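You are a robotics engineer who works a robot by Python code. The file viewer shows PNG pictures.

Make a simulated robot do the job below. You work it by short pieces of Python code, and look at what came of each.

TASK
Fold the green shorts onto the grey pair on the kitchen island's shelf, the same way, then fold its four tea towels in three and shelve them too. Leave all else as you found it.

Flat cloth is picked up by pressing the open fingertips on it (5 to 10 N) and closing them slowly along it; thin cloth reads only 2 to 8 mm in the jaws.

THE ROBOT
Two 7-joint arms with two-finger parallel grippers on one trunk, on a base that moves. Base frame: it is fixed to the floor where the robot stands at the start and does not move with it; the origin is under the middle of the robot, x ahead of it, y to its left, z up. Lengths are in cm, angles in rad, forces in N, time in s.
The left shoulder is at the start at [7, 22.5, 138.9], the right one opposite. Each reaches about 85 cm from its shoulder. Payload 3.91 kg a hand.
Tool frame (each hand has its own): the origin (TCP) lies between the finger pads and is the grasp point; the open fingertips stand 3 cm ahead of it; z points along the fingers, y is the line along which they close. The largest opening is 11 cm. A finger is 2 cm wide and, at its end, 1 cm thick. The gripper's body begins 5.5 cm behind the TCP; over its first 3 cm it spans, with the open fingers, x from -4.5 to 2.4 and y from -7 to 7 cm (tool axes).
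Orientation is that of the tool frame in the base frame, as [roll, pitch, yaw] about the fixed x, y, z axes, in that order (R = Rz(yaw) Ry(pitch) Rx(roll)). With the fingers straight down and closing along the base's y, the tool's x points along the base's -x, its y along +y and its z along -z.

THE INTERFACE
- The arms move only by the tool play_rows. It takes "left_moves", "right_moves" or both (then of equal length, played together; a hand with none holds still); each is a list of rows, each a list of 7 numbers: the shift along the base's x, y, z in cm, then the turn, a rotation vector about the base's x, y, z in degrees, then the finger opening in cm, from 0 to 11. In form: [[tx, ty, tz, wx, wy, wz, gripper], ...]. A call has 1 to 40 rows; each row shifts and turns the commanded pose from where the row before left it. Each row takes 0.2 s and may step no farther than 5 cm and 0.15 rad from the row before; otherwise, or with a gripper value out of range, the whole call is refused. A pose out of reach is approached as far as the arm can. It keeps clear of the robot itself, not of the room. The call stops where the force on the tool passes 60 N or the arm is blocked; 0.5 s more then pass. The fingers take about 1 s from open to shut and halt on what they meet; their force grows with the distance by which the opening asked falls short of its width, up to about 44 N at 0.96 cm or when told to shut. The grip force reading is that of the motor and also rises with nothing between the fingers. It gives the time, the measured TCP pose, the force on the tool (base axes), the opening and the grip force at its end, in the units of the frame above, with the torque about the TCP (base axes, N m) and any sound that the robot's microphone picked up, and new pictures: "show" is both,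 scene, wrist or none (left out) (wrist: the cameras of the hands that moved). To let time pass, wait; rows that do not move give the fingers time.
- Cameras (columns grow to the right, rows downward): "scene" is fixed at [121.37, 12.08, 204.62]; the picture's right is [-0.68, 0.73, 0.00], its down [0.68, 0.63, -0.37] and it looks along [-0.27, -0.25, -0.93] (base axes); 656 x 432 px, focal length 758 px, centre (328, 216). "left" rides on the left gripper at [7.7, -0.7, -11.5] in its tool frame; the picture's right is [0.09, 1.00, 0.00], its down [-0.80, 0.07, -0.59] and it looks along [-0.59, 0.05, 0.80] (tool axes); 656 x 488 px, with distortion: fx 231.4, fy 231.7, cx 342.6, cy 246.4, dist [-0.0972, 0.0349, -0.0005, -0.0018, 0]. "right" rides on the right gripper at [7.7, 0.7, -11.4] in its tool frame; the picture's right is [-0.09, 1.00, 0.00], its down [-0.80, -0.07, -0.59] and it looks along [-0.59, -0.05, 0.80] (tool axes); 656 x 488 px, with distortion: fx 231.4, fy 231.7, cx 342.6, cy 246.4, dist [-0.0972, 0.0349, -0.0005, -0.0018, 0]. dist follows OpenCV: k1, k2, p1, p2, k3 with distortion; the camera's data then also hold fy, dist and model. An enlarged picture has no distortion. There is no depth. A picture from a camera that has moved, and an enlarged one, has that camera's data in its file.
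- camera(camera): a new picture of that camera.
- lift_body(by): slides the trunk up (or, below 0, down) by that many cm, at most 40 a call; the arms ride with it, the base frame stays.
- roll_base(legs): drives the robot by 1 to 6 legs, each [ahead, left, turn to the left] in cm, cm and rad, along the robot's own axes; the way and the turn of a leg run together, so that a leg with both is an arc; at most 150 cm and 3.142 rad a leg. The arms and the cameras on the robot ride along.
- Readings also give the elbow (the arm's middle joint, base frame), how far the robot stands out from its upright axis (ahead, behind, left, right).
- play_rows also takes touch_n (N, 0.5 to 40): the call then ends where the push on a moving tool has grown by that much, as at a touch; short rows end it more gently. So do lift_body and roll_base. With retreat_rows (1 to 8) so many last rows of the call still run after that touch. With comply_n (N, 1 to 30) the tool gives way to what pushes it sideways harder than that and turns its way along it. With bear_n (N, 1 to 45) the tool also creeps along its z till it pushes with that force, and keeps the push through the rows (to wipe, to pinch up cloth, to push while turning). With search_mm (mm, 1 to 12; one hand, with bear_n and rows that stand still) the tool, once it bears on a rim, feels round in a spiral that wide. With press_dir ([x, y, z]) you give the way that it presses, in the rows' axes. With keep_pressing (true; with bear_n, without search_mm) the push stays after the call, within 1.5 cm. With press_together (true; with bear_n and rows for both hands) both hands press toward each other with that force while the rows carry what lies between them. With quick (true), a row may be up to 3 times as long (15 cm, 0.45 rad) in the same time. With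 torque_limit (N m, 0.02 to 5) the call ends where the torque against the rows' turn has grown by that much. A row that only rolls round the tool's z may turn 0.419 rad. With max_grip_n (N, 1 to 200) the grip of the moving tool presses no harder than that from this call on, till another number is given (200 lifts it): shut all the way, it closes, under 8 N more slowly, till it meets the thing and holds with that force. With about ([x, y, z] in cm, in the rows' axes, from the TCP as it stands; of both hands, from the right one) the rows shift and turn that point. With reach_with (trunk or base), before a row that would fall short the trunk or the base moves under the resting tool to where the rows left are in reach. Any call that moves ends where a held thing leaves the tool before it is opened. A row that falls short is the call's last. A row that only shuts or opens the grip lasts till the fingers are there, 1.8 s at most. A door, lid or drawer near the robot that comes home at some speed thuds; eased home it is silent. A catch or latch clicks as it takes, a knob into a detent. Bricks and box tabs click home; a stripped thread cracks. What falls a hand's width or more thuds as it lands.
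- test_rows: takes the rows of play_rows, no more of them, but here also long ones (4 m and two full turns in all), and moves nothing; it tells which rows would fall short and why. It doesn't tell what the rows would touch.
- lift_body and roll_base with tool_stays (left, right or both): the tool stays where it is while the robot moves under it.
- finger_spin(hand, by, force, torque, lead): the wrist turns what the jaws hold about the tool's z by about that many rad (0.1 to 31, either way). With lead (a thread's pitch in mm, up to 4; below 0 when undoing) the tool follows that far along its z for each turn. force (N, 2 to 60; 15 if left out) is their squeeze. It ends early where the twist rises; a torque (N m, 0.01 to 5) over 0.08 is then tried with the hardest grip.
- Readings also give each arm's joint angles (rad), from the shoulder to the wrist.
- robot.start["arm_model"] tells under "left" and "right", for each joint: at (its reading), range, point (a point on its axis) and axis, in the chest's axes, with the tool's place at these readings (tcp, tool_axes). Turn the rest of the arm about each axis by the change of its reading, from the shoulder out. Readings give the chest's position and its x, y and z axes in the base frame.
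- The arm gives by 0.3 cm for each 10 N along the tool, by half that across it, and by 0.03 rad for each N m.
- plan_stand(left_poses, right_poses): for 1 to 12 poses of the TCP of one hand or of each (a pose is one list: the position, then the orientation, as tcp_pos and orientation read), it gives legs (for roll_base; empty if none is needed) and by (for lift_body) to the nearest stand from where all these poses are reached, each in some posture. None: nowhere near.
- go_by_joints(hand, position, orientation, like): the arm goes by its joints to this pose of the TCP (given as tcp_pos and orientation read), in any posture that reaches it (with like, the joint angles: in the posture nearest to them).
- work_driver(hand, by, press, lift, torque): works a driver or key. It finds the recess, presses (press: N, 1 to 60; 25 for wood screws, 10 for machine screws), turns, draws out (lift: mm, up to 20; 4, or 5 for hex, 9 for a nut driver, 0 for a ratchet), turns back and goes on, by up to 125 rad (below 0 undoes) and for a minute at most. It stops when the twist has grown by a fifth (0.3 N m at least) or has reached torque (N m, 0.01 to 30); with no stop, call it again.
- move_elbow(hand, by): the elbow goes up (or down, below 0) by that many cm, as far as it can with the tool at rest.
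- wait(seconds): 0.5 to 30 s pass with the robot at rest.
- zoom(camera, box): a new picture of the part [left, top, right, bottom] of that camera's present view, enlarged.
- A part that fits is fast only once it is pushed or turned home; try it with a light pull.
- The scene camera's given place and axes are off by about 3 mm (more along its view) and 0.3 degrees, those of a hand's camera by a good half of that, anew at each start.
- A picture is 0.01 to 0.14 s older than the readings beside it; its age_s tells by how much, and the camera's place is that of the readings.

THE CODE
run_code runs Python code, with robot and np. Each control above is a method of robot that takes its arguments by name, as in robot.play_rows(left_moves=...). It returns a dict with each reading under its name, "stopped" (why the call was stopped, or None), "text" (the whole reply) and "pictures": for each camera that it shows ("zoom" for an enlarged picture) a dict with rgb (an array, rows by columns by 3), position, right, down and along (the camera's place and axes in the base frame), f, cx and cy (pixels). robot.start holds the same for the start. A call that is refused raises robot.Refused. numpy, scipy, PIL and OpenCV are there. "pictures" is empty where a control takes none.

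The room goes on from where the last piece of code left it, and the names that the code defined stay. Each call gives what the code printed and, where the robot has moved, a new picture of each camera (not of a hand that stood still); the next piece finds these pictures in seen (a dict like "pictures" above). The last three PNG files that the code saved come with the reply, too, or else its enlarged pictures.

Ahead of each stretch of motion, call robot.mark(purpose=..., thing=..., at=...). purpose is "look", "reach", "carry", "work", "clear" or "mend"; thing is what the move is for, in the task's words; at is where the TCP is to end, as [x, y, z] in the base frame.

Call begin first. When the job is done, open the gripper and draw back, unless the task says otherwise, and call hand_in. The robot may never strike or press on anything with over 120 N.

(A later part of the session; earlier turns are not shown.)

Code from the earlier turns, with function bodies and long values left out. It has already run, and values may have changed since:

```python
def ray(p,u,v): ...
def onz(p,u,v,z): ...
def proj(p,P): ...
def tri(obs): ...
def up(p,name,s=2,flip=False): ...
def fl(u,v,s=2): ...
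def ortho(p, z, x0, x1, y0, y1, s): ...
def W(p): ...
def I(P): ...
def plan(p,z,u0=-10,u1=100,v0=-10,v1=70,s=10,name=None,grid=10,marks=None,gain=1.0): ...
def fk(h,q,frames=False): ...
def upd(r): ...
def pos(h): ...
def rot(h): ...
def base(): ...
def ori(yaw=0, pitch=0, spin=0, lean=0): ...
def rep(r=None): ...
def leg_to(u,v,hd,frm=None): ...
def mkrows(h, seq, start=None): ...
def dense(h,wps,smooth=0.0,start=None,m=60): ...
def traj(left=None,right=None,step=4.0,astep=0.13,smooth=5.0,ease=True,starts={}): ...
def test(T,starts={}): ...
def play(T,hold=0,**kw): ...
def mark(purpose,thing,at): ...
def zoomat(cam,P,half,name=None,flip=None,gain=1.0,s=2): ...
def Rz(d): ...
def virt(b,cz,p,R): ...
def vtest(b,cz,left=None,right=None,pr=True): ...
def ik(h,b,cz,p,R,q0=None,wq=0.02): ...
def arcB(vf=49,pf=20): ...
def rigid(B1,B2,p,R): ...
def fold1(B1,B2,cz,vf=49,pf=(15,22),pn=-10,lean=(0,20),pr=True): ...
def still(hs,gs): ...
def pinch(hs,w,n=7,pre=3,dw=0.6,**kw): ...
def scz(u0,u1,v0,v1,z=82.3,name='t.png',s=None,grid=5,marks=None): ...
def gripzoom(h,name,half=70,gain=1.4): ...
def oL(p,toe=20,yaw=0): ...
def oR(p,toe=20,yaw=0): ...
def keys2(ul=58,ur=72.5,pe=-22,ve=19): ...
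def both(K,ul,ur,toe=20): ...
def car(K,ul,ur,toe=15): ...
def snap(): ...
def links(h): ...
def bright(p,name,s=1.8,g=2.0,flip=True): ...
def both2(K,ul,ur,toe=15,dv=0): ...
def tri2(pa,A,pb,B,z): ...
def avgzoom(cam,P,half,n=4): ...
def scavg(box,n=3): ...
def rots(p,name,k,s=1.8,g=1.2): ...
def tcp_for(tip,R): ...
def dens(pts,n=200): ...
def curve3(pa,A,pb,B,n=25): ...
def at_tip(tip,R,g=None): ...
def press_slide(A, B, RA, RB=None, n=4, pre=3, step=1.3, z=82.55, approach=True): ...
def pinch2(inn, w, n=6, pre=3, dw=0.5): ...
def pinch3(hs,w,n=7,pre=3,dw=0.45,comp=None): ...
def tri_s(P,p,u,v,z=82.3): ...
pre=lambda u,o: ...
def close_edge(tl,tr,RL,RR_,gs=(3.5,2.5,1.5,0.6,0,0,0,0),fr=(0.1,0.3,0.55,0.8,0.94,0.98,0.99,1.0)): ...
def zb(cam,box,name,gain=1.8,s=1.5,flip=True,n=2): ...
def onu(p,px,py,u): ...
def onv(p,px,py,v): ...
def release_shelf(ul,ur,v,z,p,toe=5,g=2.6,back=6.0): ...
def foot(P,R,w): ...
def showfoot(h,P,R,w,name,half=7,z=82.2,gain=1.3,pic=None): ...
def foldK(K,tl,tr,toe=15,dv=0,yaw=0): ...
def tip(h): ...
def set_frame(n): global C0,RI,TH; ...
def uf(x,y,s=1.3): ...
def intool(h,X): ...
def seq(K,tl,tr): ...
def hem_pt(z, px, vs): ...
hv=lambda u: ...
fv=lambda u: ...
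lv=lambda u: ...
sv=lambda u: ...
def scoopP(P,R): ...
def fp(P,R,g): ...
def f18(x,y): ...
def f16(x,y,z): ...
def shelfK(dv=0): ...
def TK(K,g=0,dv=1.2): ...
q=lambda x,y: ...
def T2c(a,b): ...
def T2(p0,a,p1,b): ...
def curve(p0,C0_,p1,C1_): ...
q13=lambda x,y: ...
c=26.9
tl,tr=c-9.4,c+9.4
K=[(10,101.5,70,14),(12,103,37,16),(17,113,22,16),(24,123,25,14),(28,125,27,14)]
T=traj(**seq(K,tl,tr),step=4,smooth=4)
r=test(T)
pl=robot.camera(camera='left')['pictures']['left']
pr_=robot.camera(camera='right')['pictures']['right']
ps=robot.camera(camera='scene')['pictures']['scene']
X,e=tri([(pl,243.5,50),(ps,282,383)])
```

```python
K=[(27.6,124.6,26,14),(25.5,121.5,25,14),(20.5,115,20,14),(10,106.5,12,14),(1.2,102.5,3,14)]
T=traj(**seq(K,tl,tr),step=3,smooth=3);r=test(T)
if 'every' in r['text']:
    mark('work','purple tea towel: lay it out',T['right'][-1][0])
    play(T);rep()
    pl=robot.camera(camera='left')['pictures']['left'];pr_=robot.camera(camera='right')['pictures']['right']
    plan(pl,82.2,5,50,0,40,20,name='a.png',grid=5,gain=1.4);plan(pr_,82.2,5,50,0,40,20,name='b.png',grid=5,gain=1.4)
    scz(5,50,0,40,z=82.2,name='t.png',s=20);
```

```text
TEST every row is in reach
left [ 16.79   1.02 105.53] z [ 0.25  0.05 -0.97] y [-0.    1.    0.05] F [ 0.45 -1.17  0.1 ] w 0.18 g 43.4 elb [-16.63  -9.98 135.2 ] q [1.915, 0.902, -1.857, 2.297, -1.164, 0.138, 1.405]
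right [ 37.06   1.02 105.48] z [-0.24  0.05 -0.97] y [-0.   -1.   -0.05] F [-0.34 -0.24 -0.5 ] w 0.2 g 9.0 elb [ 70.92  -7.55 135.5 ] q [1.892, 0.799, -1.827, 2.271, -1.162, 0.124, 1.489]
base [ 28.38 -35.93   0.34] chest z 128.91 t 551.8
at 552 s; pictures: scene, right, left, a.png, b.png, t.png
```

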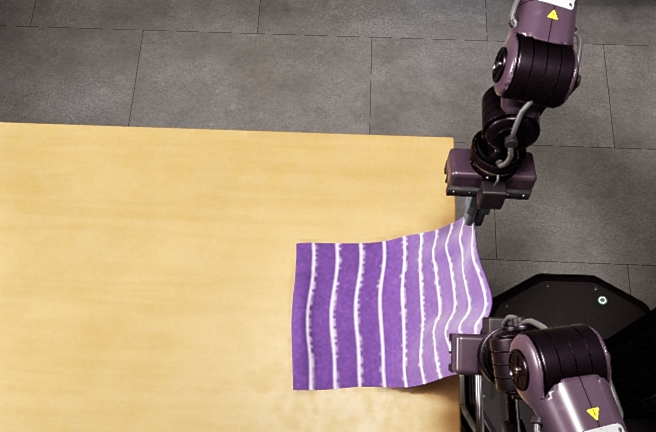

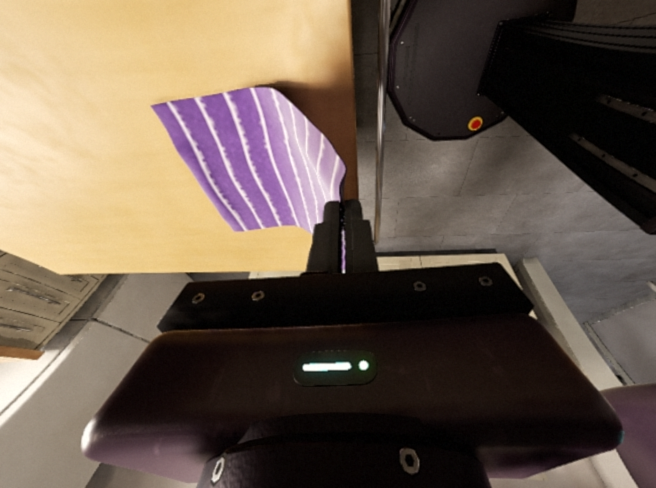

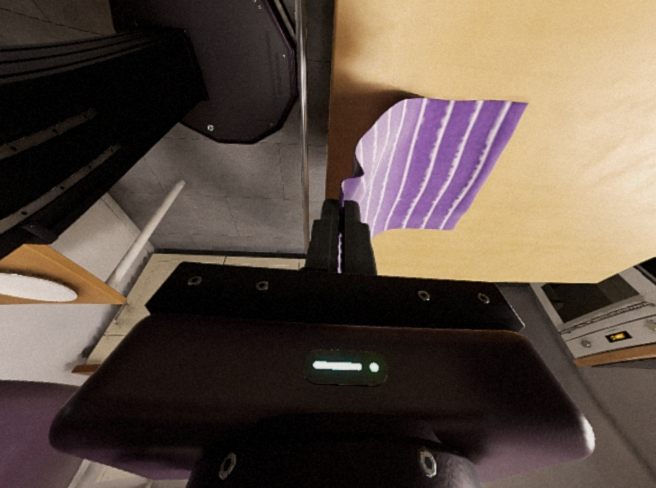

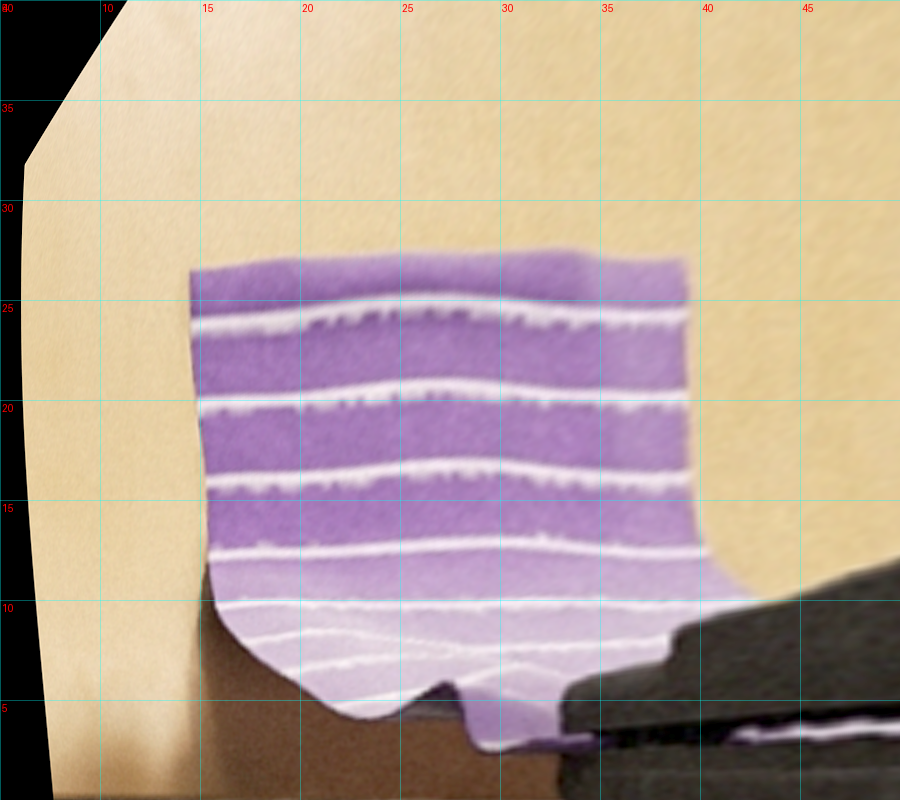

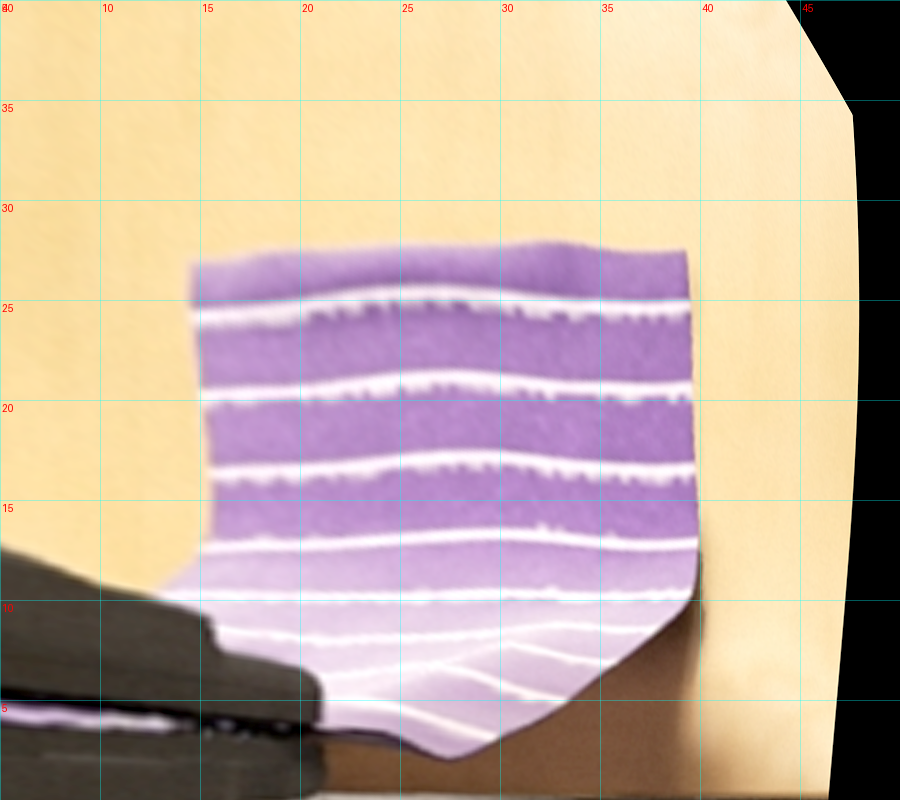

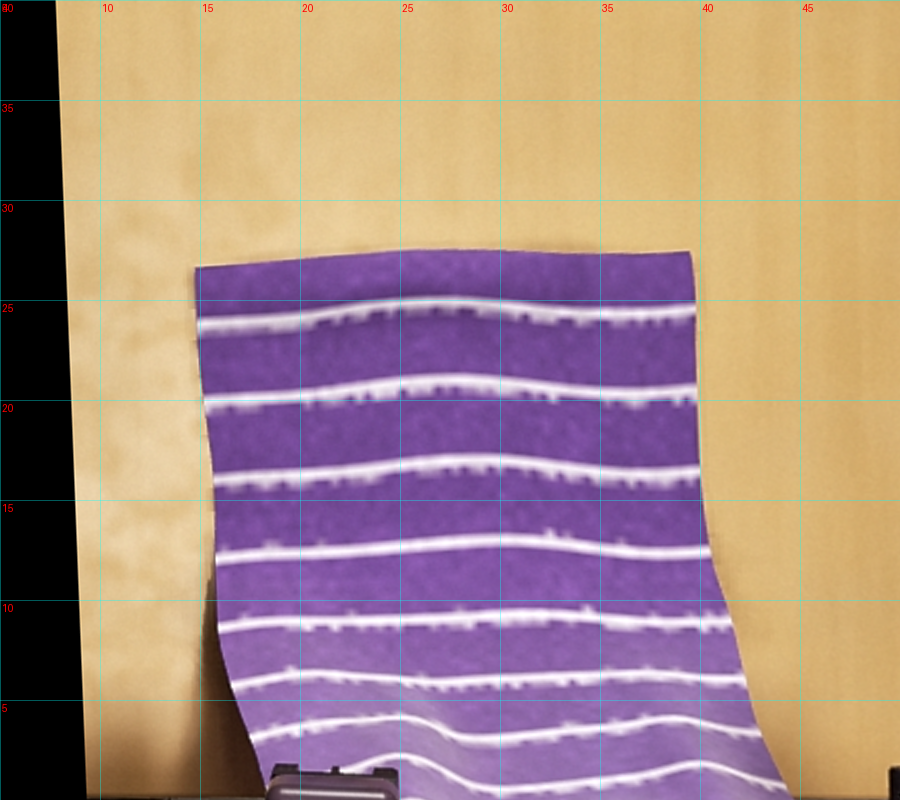

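```python
zoomat('left',[14.7,25,82.3],45,'a.png',gain=1.3,s=1.4);zoomat('right',[39.5,25,82.3],45,'b.png',gain=1.3,s=1.4);zoomat('scene',[20,25,82.3],55,'c.png',gain=1.3,s=1.5);
```

```text
at 552 s; pictures: a.png, b.png, c.png
```

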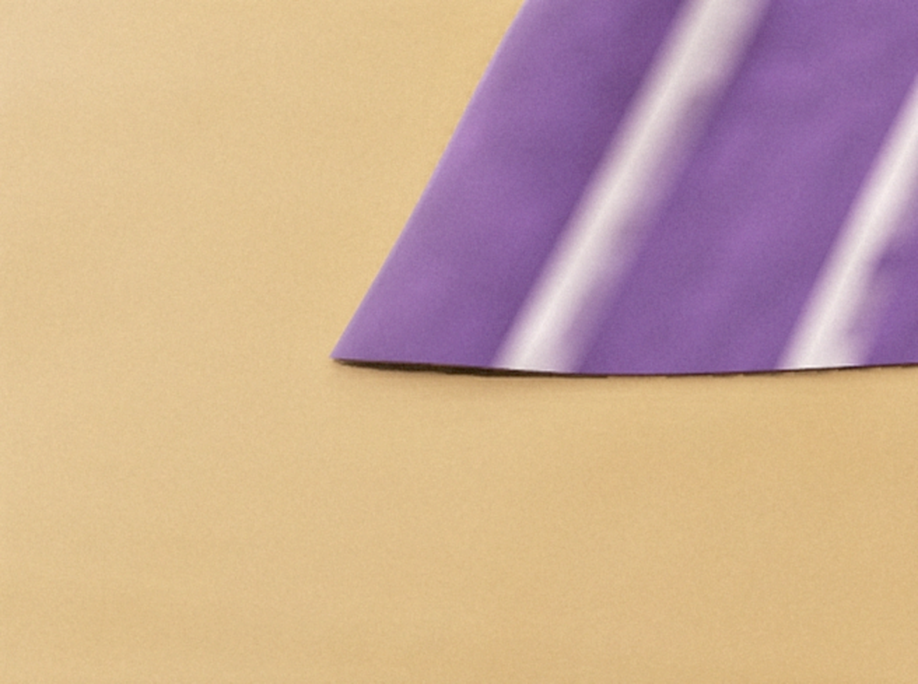

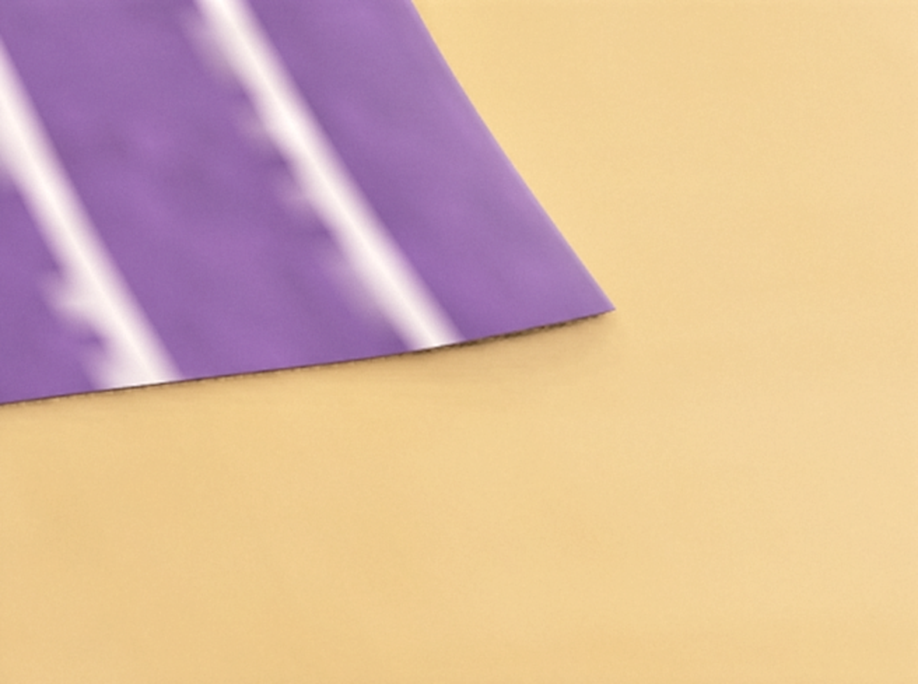

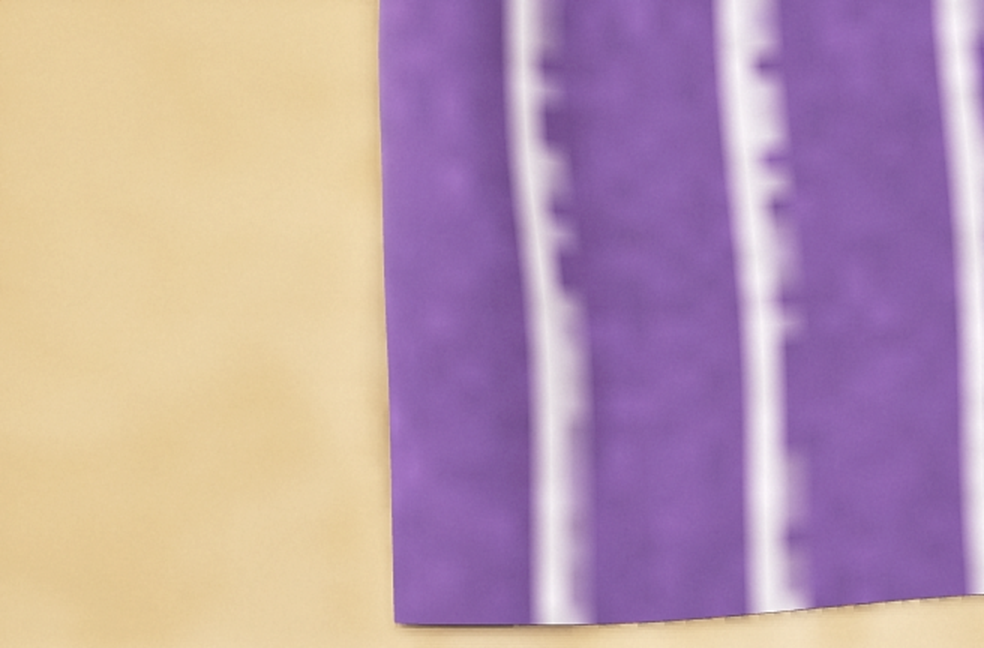

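```python
tl,tr=17.7,37.5
def SQ(K,tl,tr,dv=0.35,g=0): return dict(left=[at_tip([tl,v-dv,z],oL(p,t),g) for v,z,p,t in K],right=[at_tip([tr,v+dv,z],oR(p,t),g) for v,z,p,t in K])
for pe in (-45,-40,-36):
    K=[(-0.3,98.5,-6,12),(2.0,93,-17,10),(5.4,87.3,-31,9),(7.4,83.6,pe,8)]
    T=traj(**SQ(K,tl,tr),step=2.5,smooth=3);r=test(T)
    if 'every' in r['text']: break
print(pe,len(T['left']))
```

```text
TEST left hand would fall short: row 10 (row 10: joint 3 at its end (1 is at the shoulder); short by 0.8 cm and 0.035 rad; the last pose is in reach with the trunk moved by -10.0 cm; with reach_with the robot looks for a place from which the rows are in reach)
right hand would fall short: row 10 (row 10: joint 3 at its end (1 is at the shoulder); short by 0.9 cm and 0.052 rad; the last pose is in reach with the trunk moved by 5.0 cm; with reach_with the robot looks for a place from which the rows are in reach)
TEST every row is in reach
-40 10
at 552 s; pictures: scene
```

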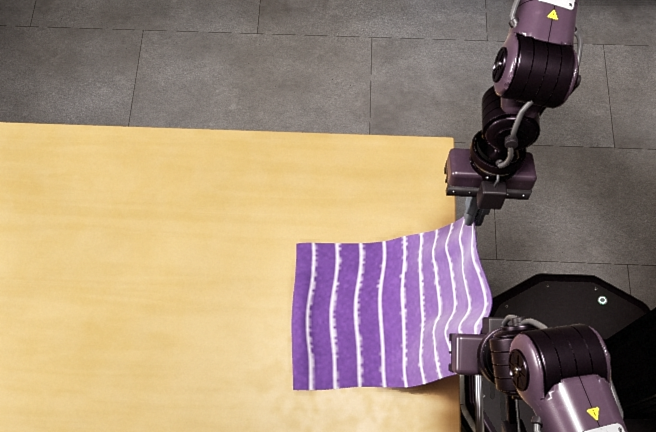

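```python
mark('work','purple tea towel: fold the first third over',T['right'][-1][0])
play(T);rep()
zl=zb('left',[200,100,560,290],'a.png',gain=1.5,s=1.6,flip=True,n=2)
zr=zb('right',[120,100,480,290],'b.png',gain=1.5,s=1.6,flip=True,n=2)
scz(8,48,-8,32,z=82.4,name='t.png',s=22);
```

```text
left [17.24  8.89 85.82] z [ 0.14 -0.64 -0.76] y [ 0.01  0.77 -0.64] F [-0.31 -0.52  0.4 ] w 0.18 g 44.2 elb [  6.23   0.62 123.8 ] q [1.45, 0.028, -2.407, 0.833, -1.255, 1.052, 0.754]
right [37.98  9.71 85.84] z [-0.14 -0.63 -0.76] y [ 0.   -0.77  0.64] F [ 0.02 -0.28  0.5 ] w 0.2 g 9.5 elb [ 48.57   0.62 123.3 ] q [1.433, -0.03, -2.445, 0.756, -1.253, 1.114, 0.752]
base [ 28.38 -35.93   0.34] chest z 128.91 t 555.1
at 555 s; pictures: scene, right, left, a.png, b.png, t.png
```

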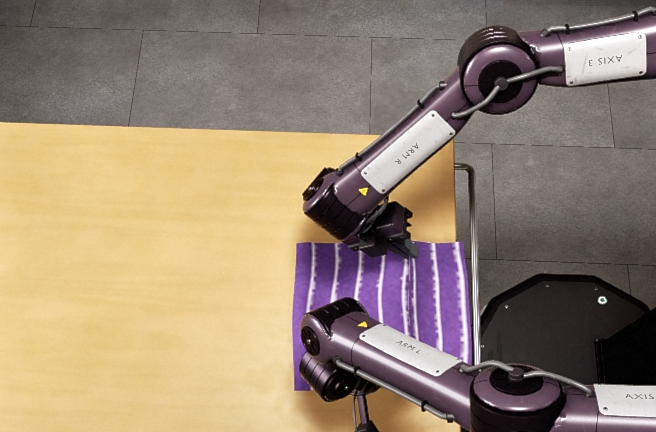

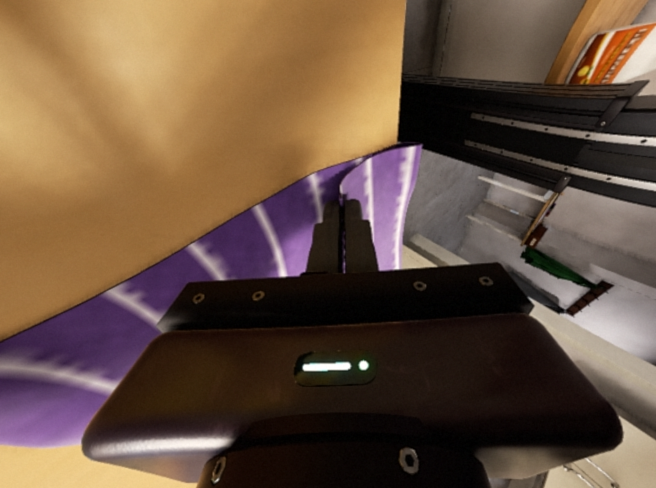

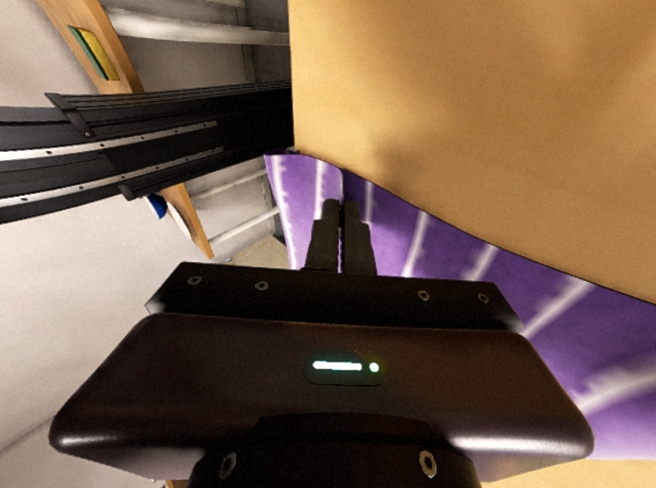

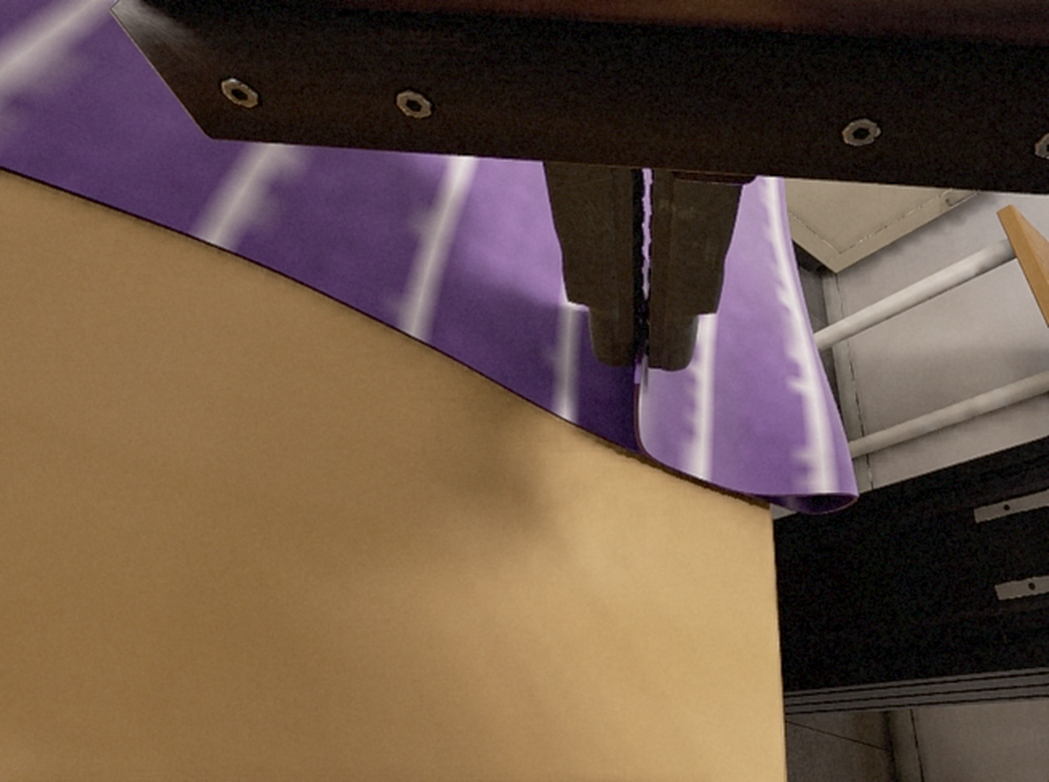

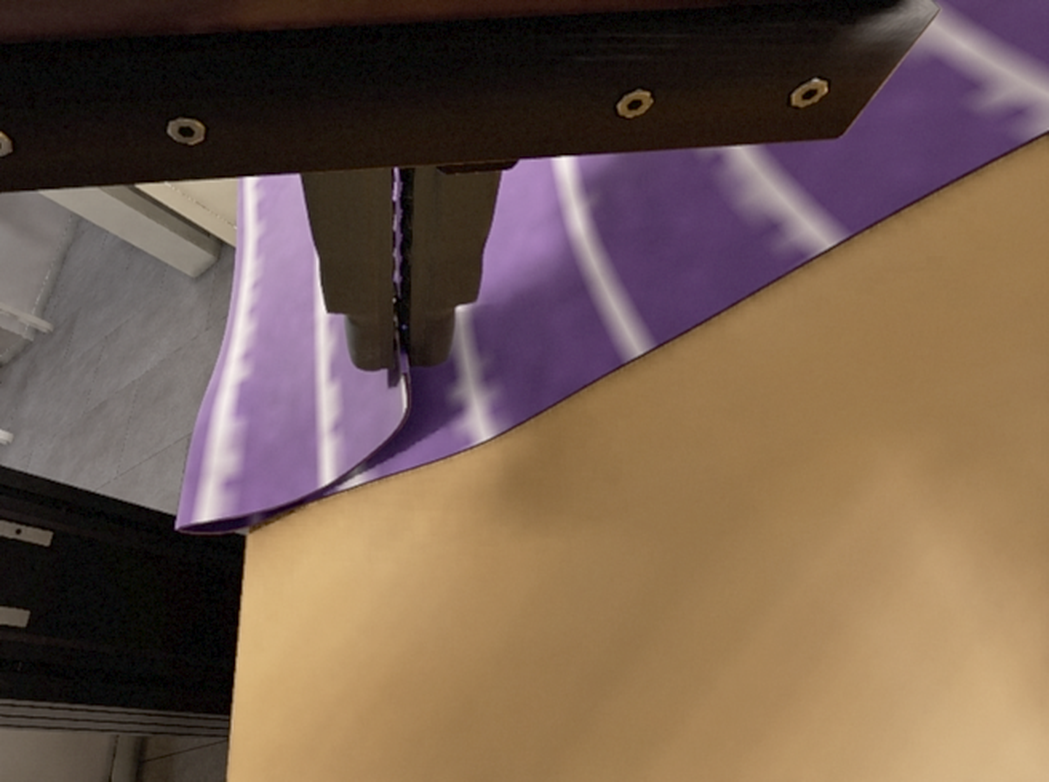

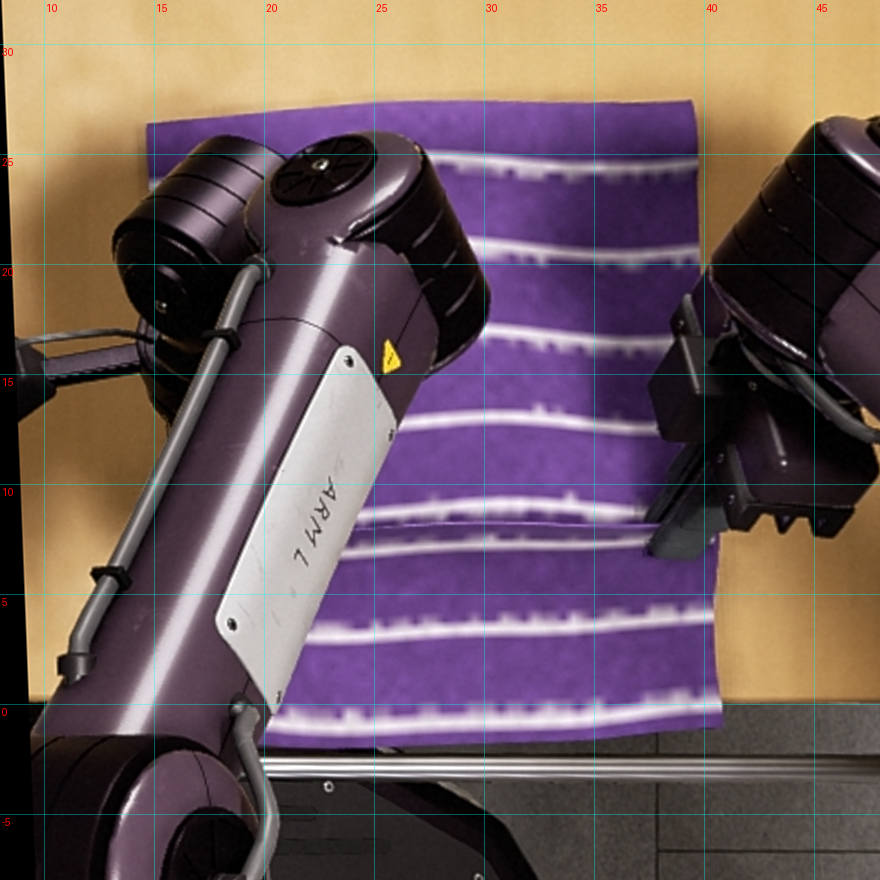

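```python
tl,tr=17.1,36.9
K=[(5.4,87.3,-31,9),(2.0,93,-17,10),(-0.8,98.5,-5,12),(-3.3,101.5,3,14)]
T=traj(**SQ(K,tl,tr,dv=0),step=2.8,smooth=3);r=test(T)
if 'every' in r['text']:
    mark('mend','purple tea towel: draw it toward me and unroll its far hem',T['right'][-1][0])
    play(T);rep()
    scz(8,48,-8,32,z=82.2,name='t.png',s=22)
    zoomat('left',[14.7,23,82.3],36,'a.png',gain=1.3,s=1.4);zoomat('right',[39.5,23,82.3],36,'b.png',gain=1.3,s=1.4);
```

```text
TEST every row is in reach
left [ 16.32  -3.45 104.45] z [ 0.24  0.04 -0.97] y [-0.01  1.    0.04] F [-0.15 -1.71  0.1 ] w 0.18 g 44.4 elb [-17.82 -11.06 133.5 ] q [1.85, 0.969, -1.808, 2.443, -1.199, 0.072, 1.482]
right [ 37.55  -3.58 104.41] z [-0.24  0.05 -0.97] y [-0.   -1.   -0.05] F [-1.01  0.2  -1.5 ] w 0.2 g 9.4 elb [ 71.98  -8.32 134.7 ] q [1.869, 0.848, -1.826, 2.428, -1.162, 0.054, 1.581]
base [ 28.38 -35.93   0.34] chest z 128.87 t 558.3
at 558 s; pictures: scene, right, left, t.png, a.png, b.png
```

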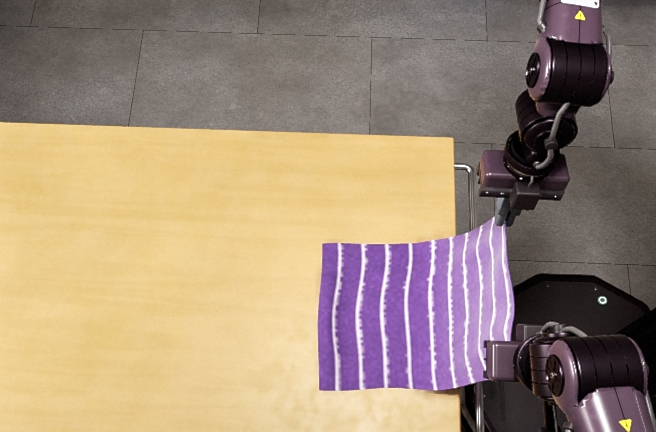

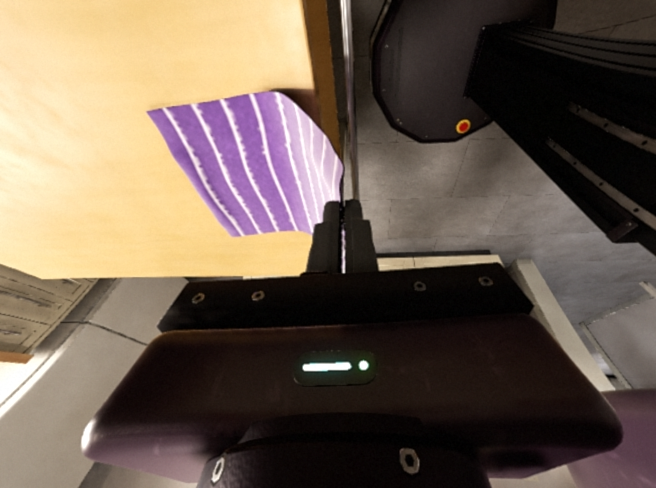

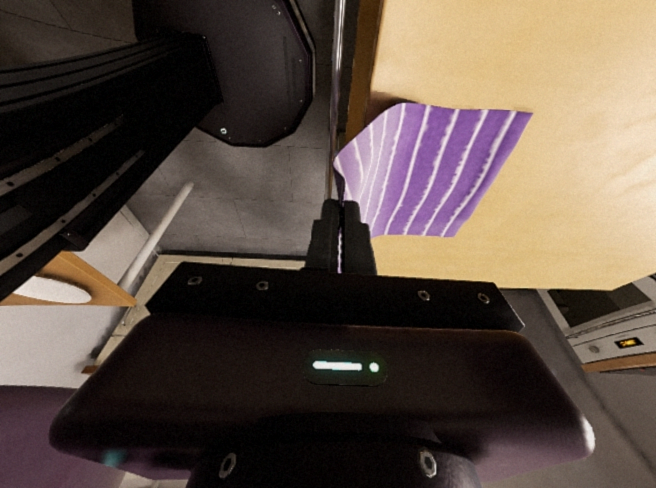

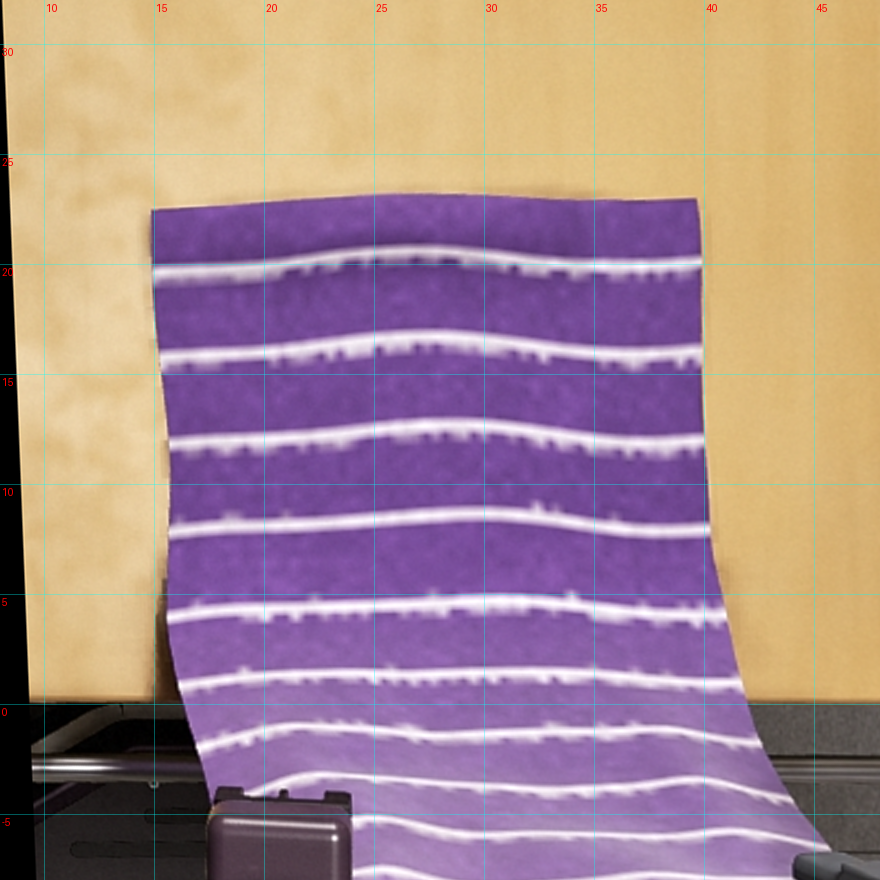

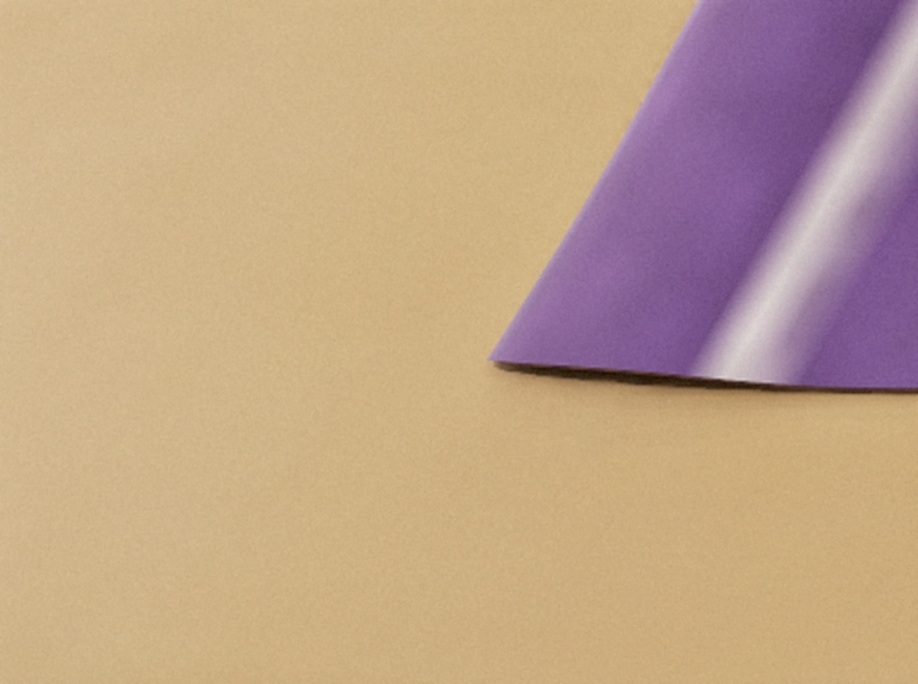

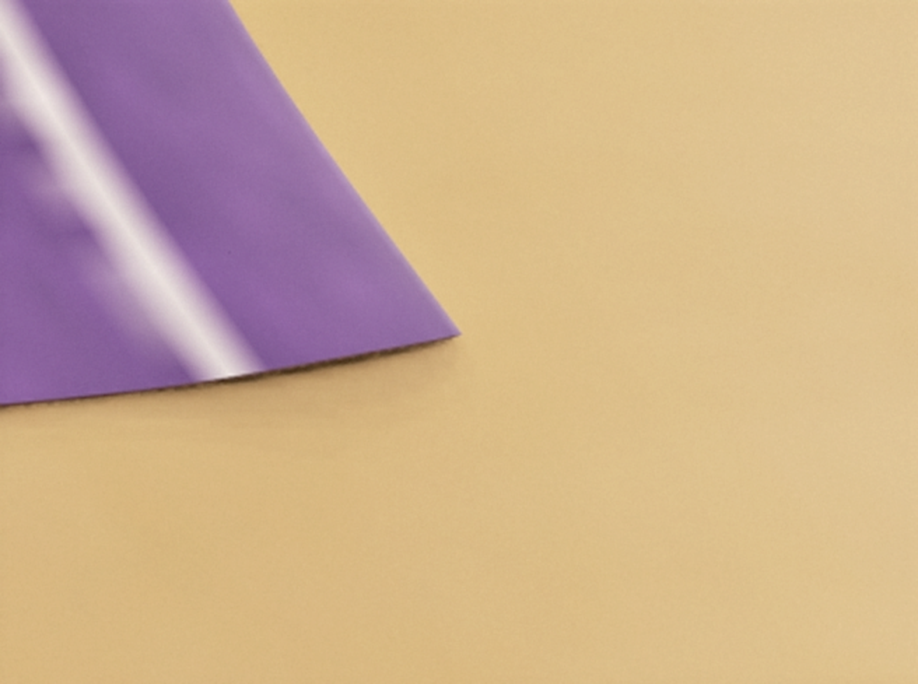

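```python
def avgzoom(cam,P,half,n,name,gain,s=1.6):
    zs=[zoomat(cam,P,half) for i in range(n)];a=np.mean([z['rgb'] for z in zs],0)
    up({'rgb':(255*(a/255.)**(1/gain)).astype(np.uint8)},name,s,cam!='scene');return zs[0]
avgzoom('left',[14.9,20.6,82.2],16,6,'a.png',2.4);avgzoom('right',[39.7,21,82.2],16,6,'b.png',2.2);avgzoom('scene',[15.5,20.6,82.2],24,6,'c.png',2.0);
```

```text
at 558 s; pictures: a.png, b.png, c.png
```

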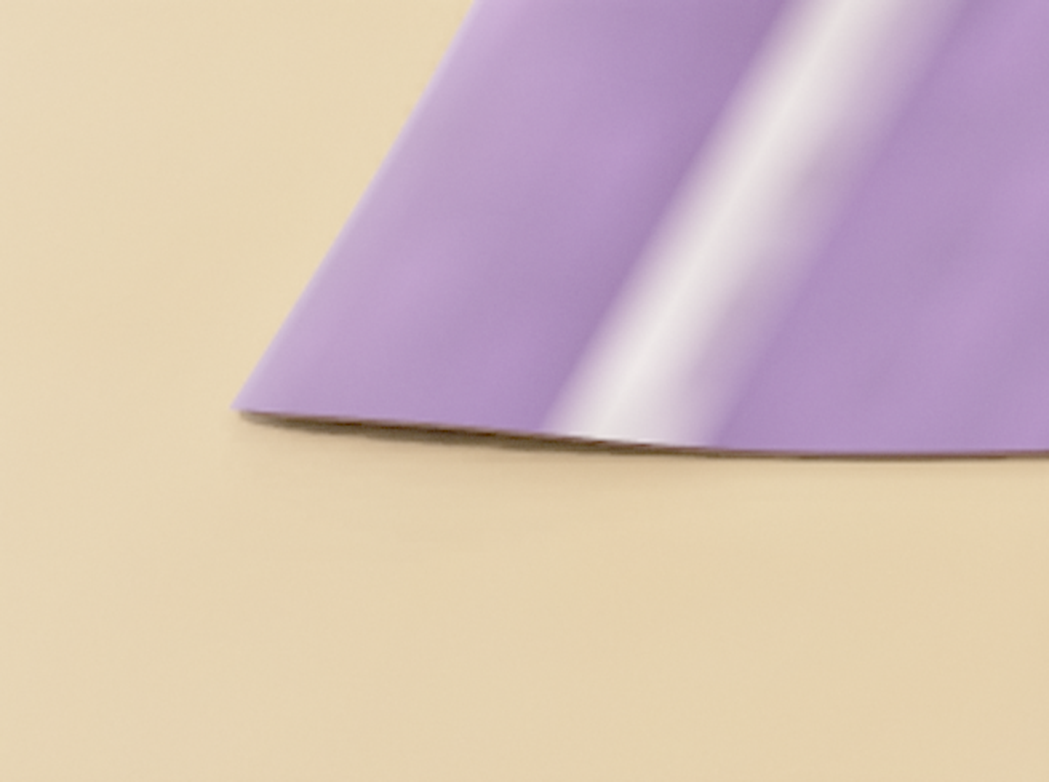

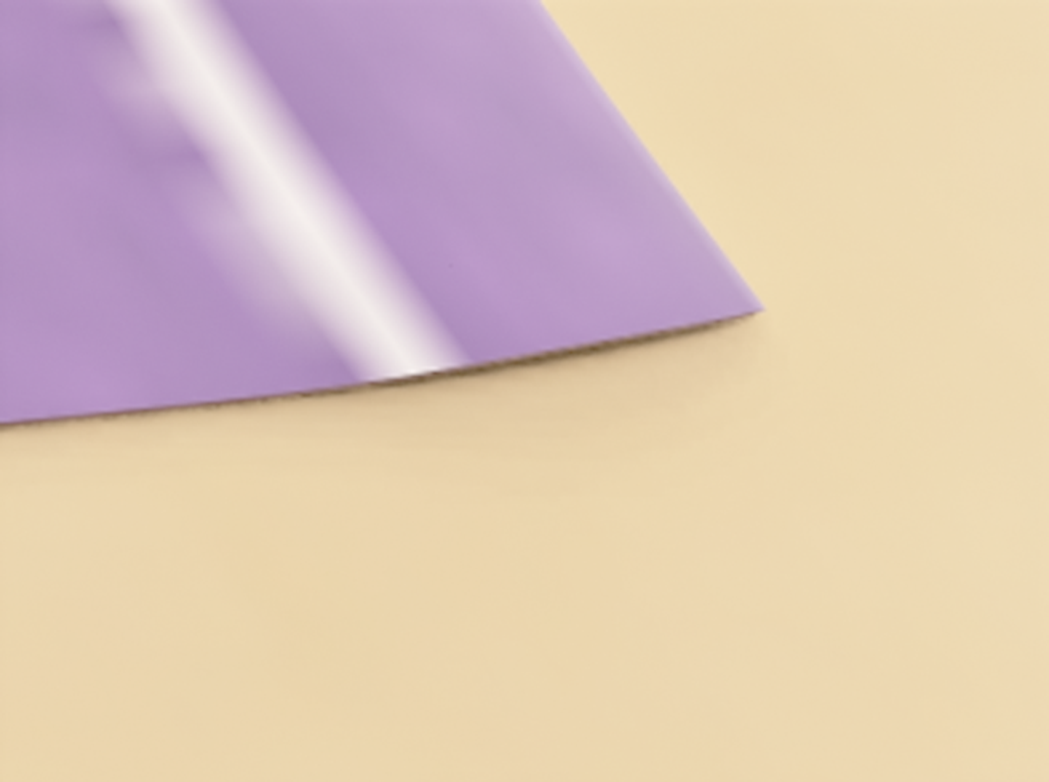

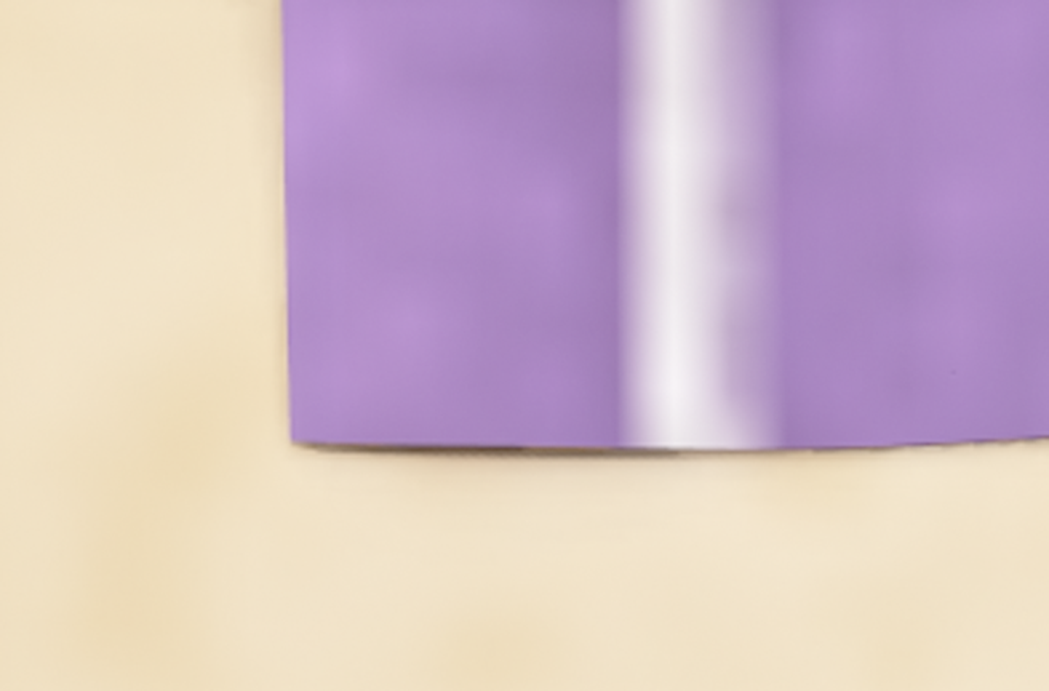

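```python
tl,tr=17.1,36.9
K=[(5,108.5,12,14),(17,117.5,21,14),(27,123.5,26,14),(31,125,28,14)]
T=traj(**SQ(K,tl,tr,dv=0),step=4,smooth=4);r=test(T)
if 'every' in r['text']:
    mark('mend','purple tea towel: let its tucked hem drop out',T['right'][-1][0])
    play(T);rep()
    zl=zb('left',[200,20,330,160],'a.png',gain=1.6,s=1.3,flip=False,n=2);zr=zb('right',[350,20,480,160],'b.png',gain=1.6,s=1.3,flip=False,n=2);zs=zb('scene',[210,300,330,400],'c.png',gain=1.2,s=1.2,flip=False,n=1)
```

```text
TEST every row is in reach
left [ 16.45  29.67 127.57] z [ 0.24  0.45 -0.86] y [0.01 0.88 0.47] F [-0.92 -1.85  1.  ] w 0.18 g 44.3 elb [ -6.44  -6.05 144.  ] q [2.175, 0.482, -1.85, 1.283, -1.196, 0.328, 0.838]
right [ 37.54  29.75 127.56] z [-0.24  0.45 -0.86] y [ 0.   -0.88 -0.47] F [ 0.31 -1.18 -0.6 ] w 0.2 g 9.0 elb [ 61.44  -5.11 143.9 ] q [2.152, 0.429, -1.812, 1.257, -1.215, 0.3, 0.871]
base [ 28.38 -35.93   0.34] chest z 128.82 t 561.2
at 562 s; pictures: scene, right, left, a.png, b.png, c.png
```

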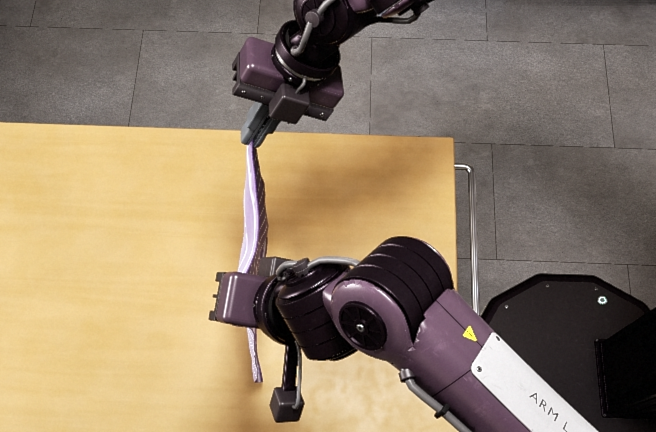

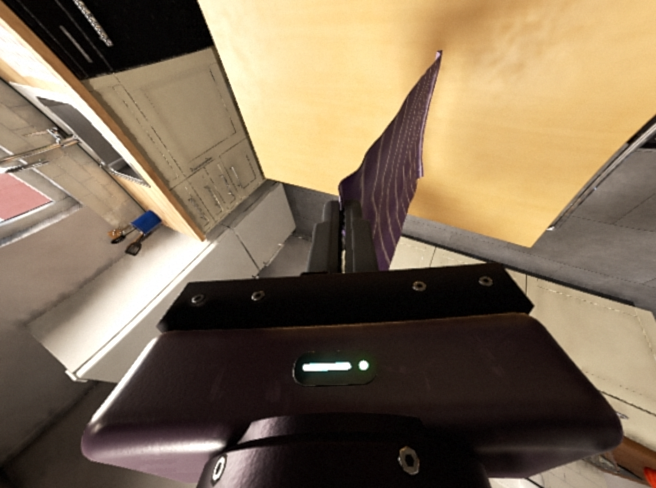

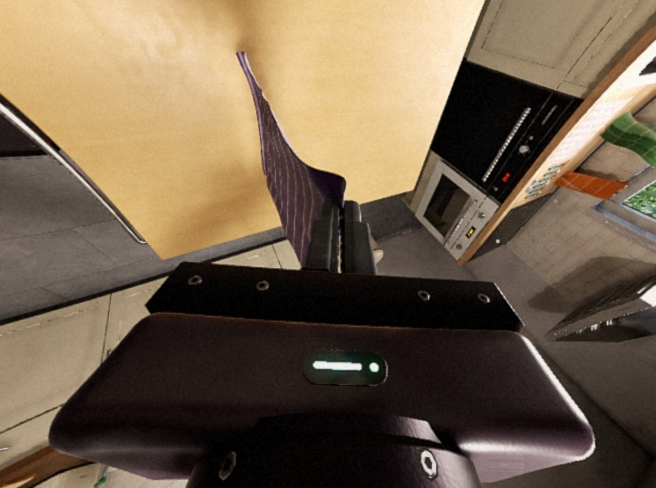

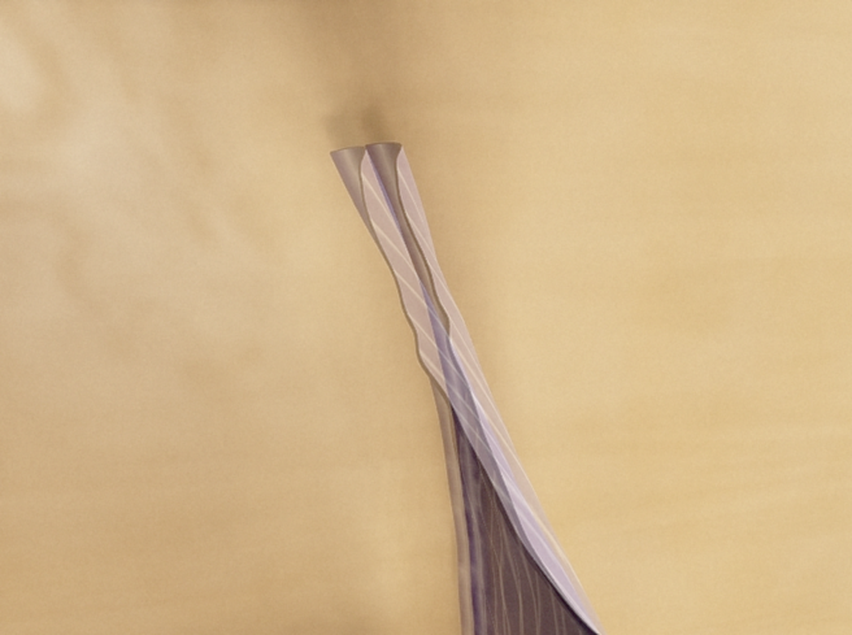

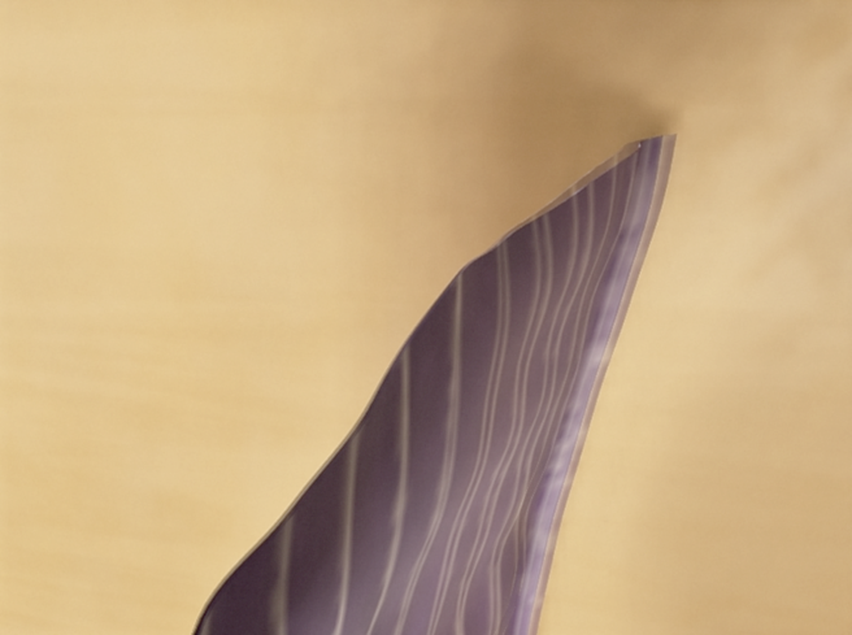

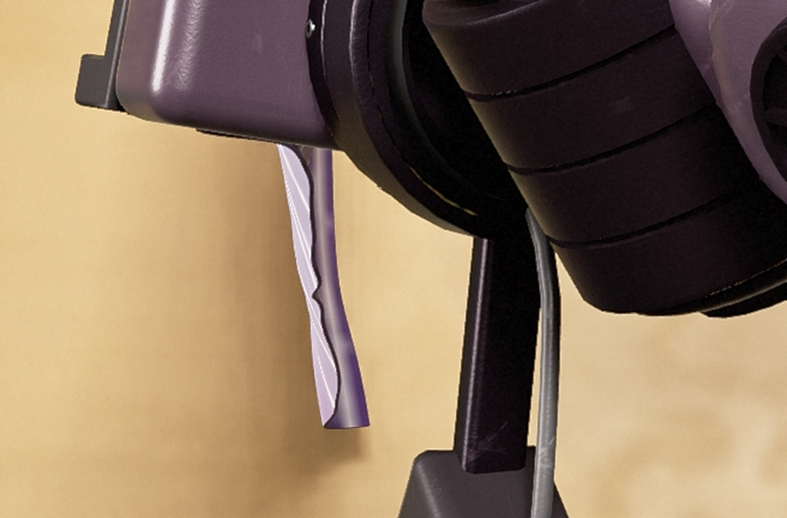

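```python
import time
time.sleep(1.5)
zl=zb('left',[215,30,275,90],'a.png',gain=1.8,s=1.3,flip=False,n=1);zr=zb('right',[405,30,465,90],'b.png',gain=1.8,s=1.3,flip=False,n=1);zs=zb('scene',[225,345,290,395],'c.png',gain=1.4,s=1.2,flip=False,n=1)
```

```text
at 564 s; pictures: a.png, b.png, c.png
```

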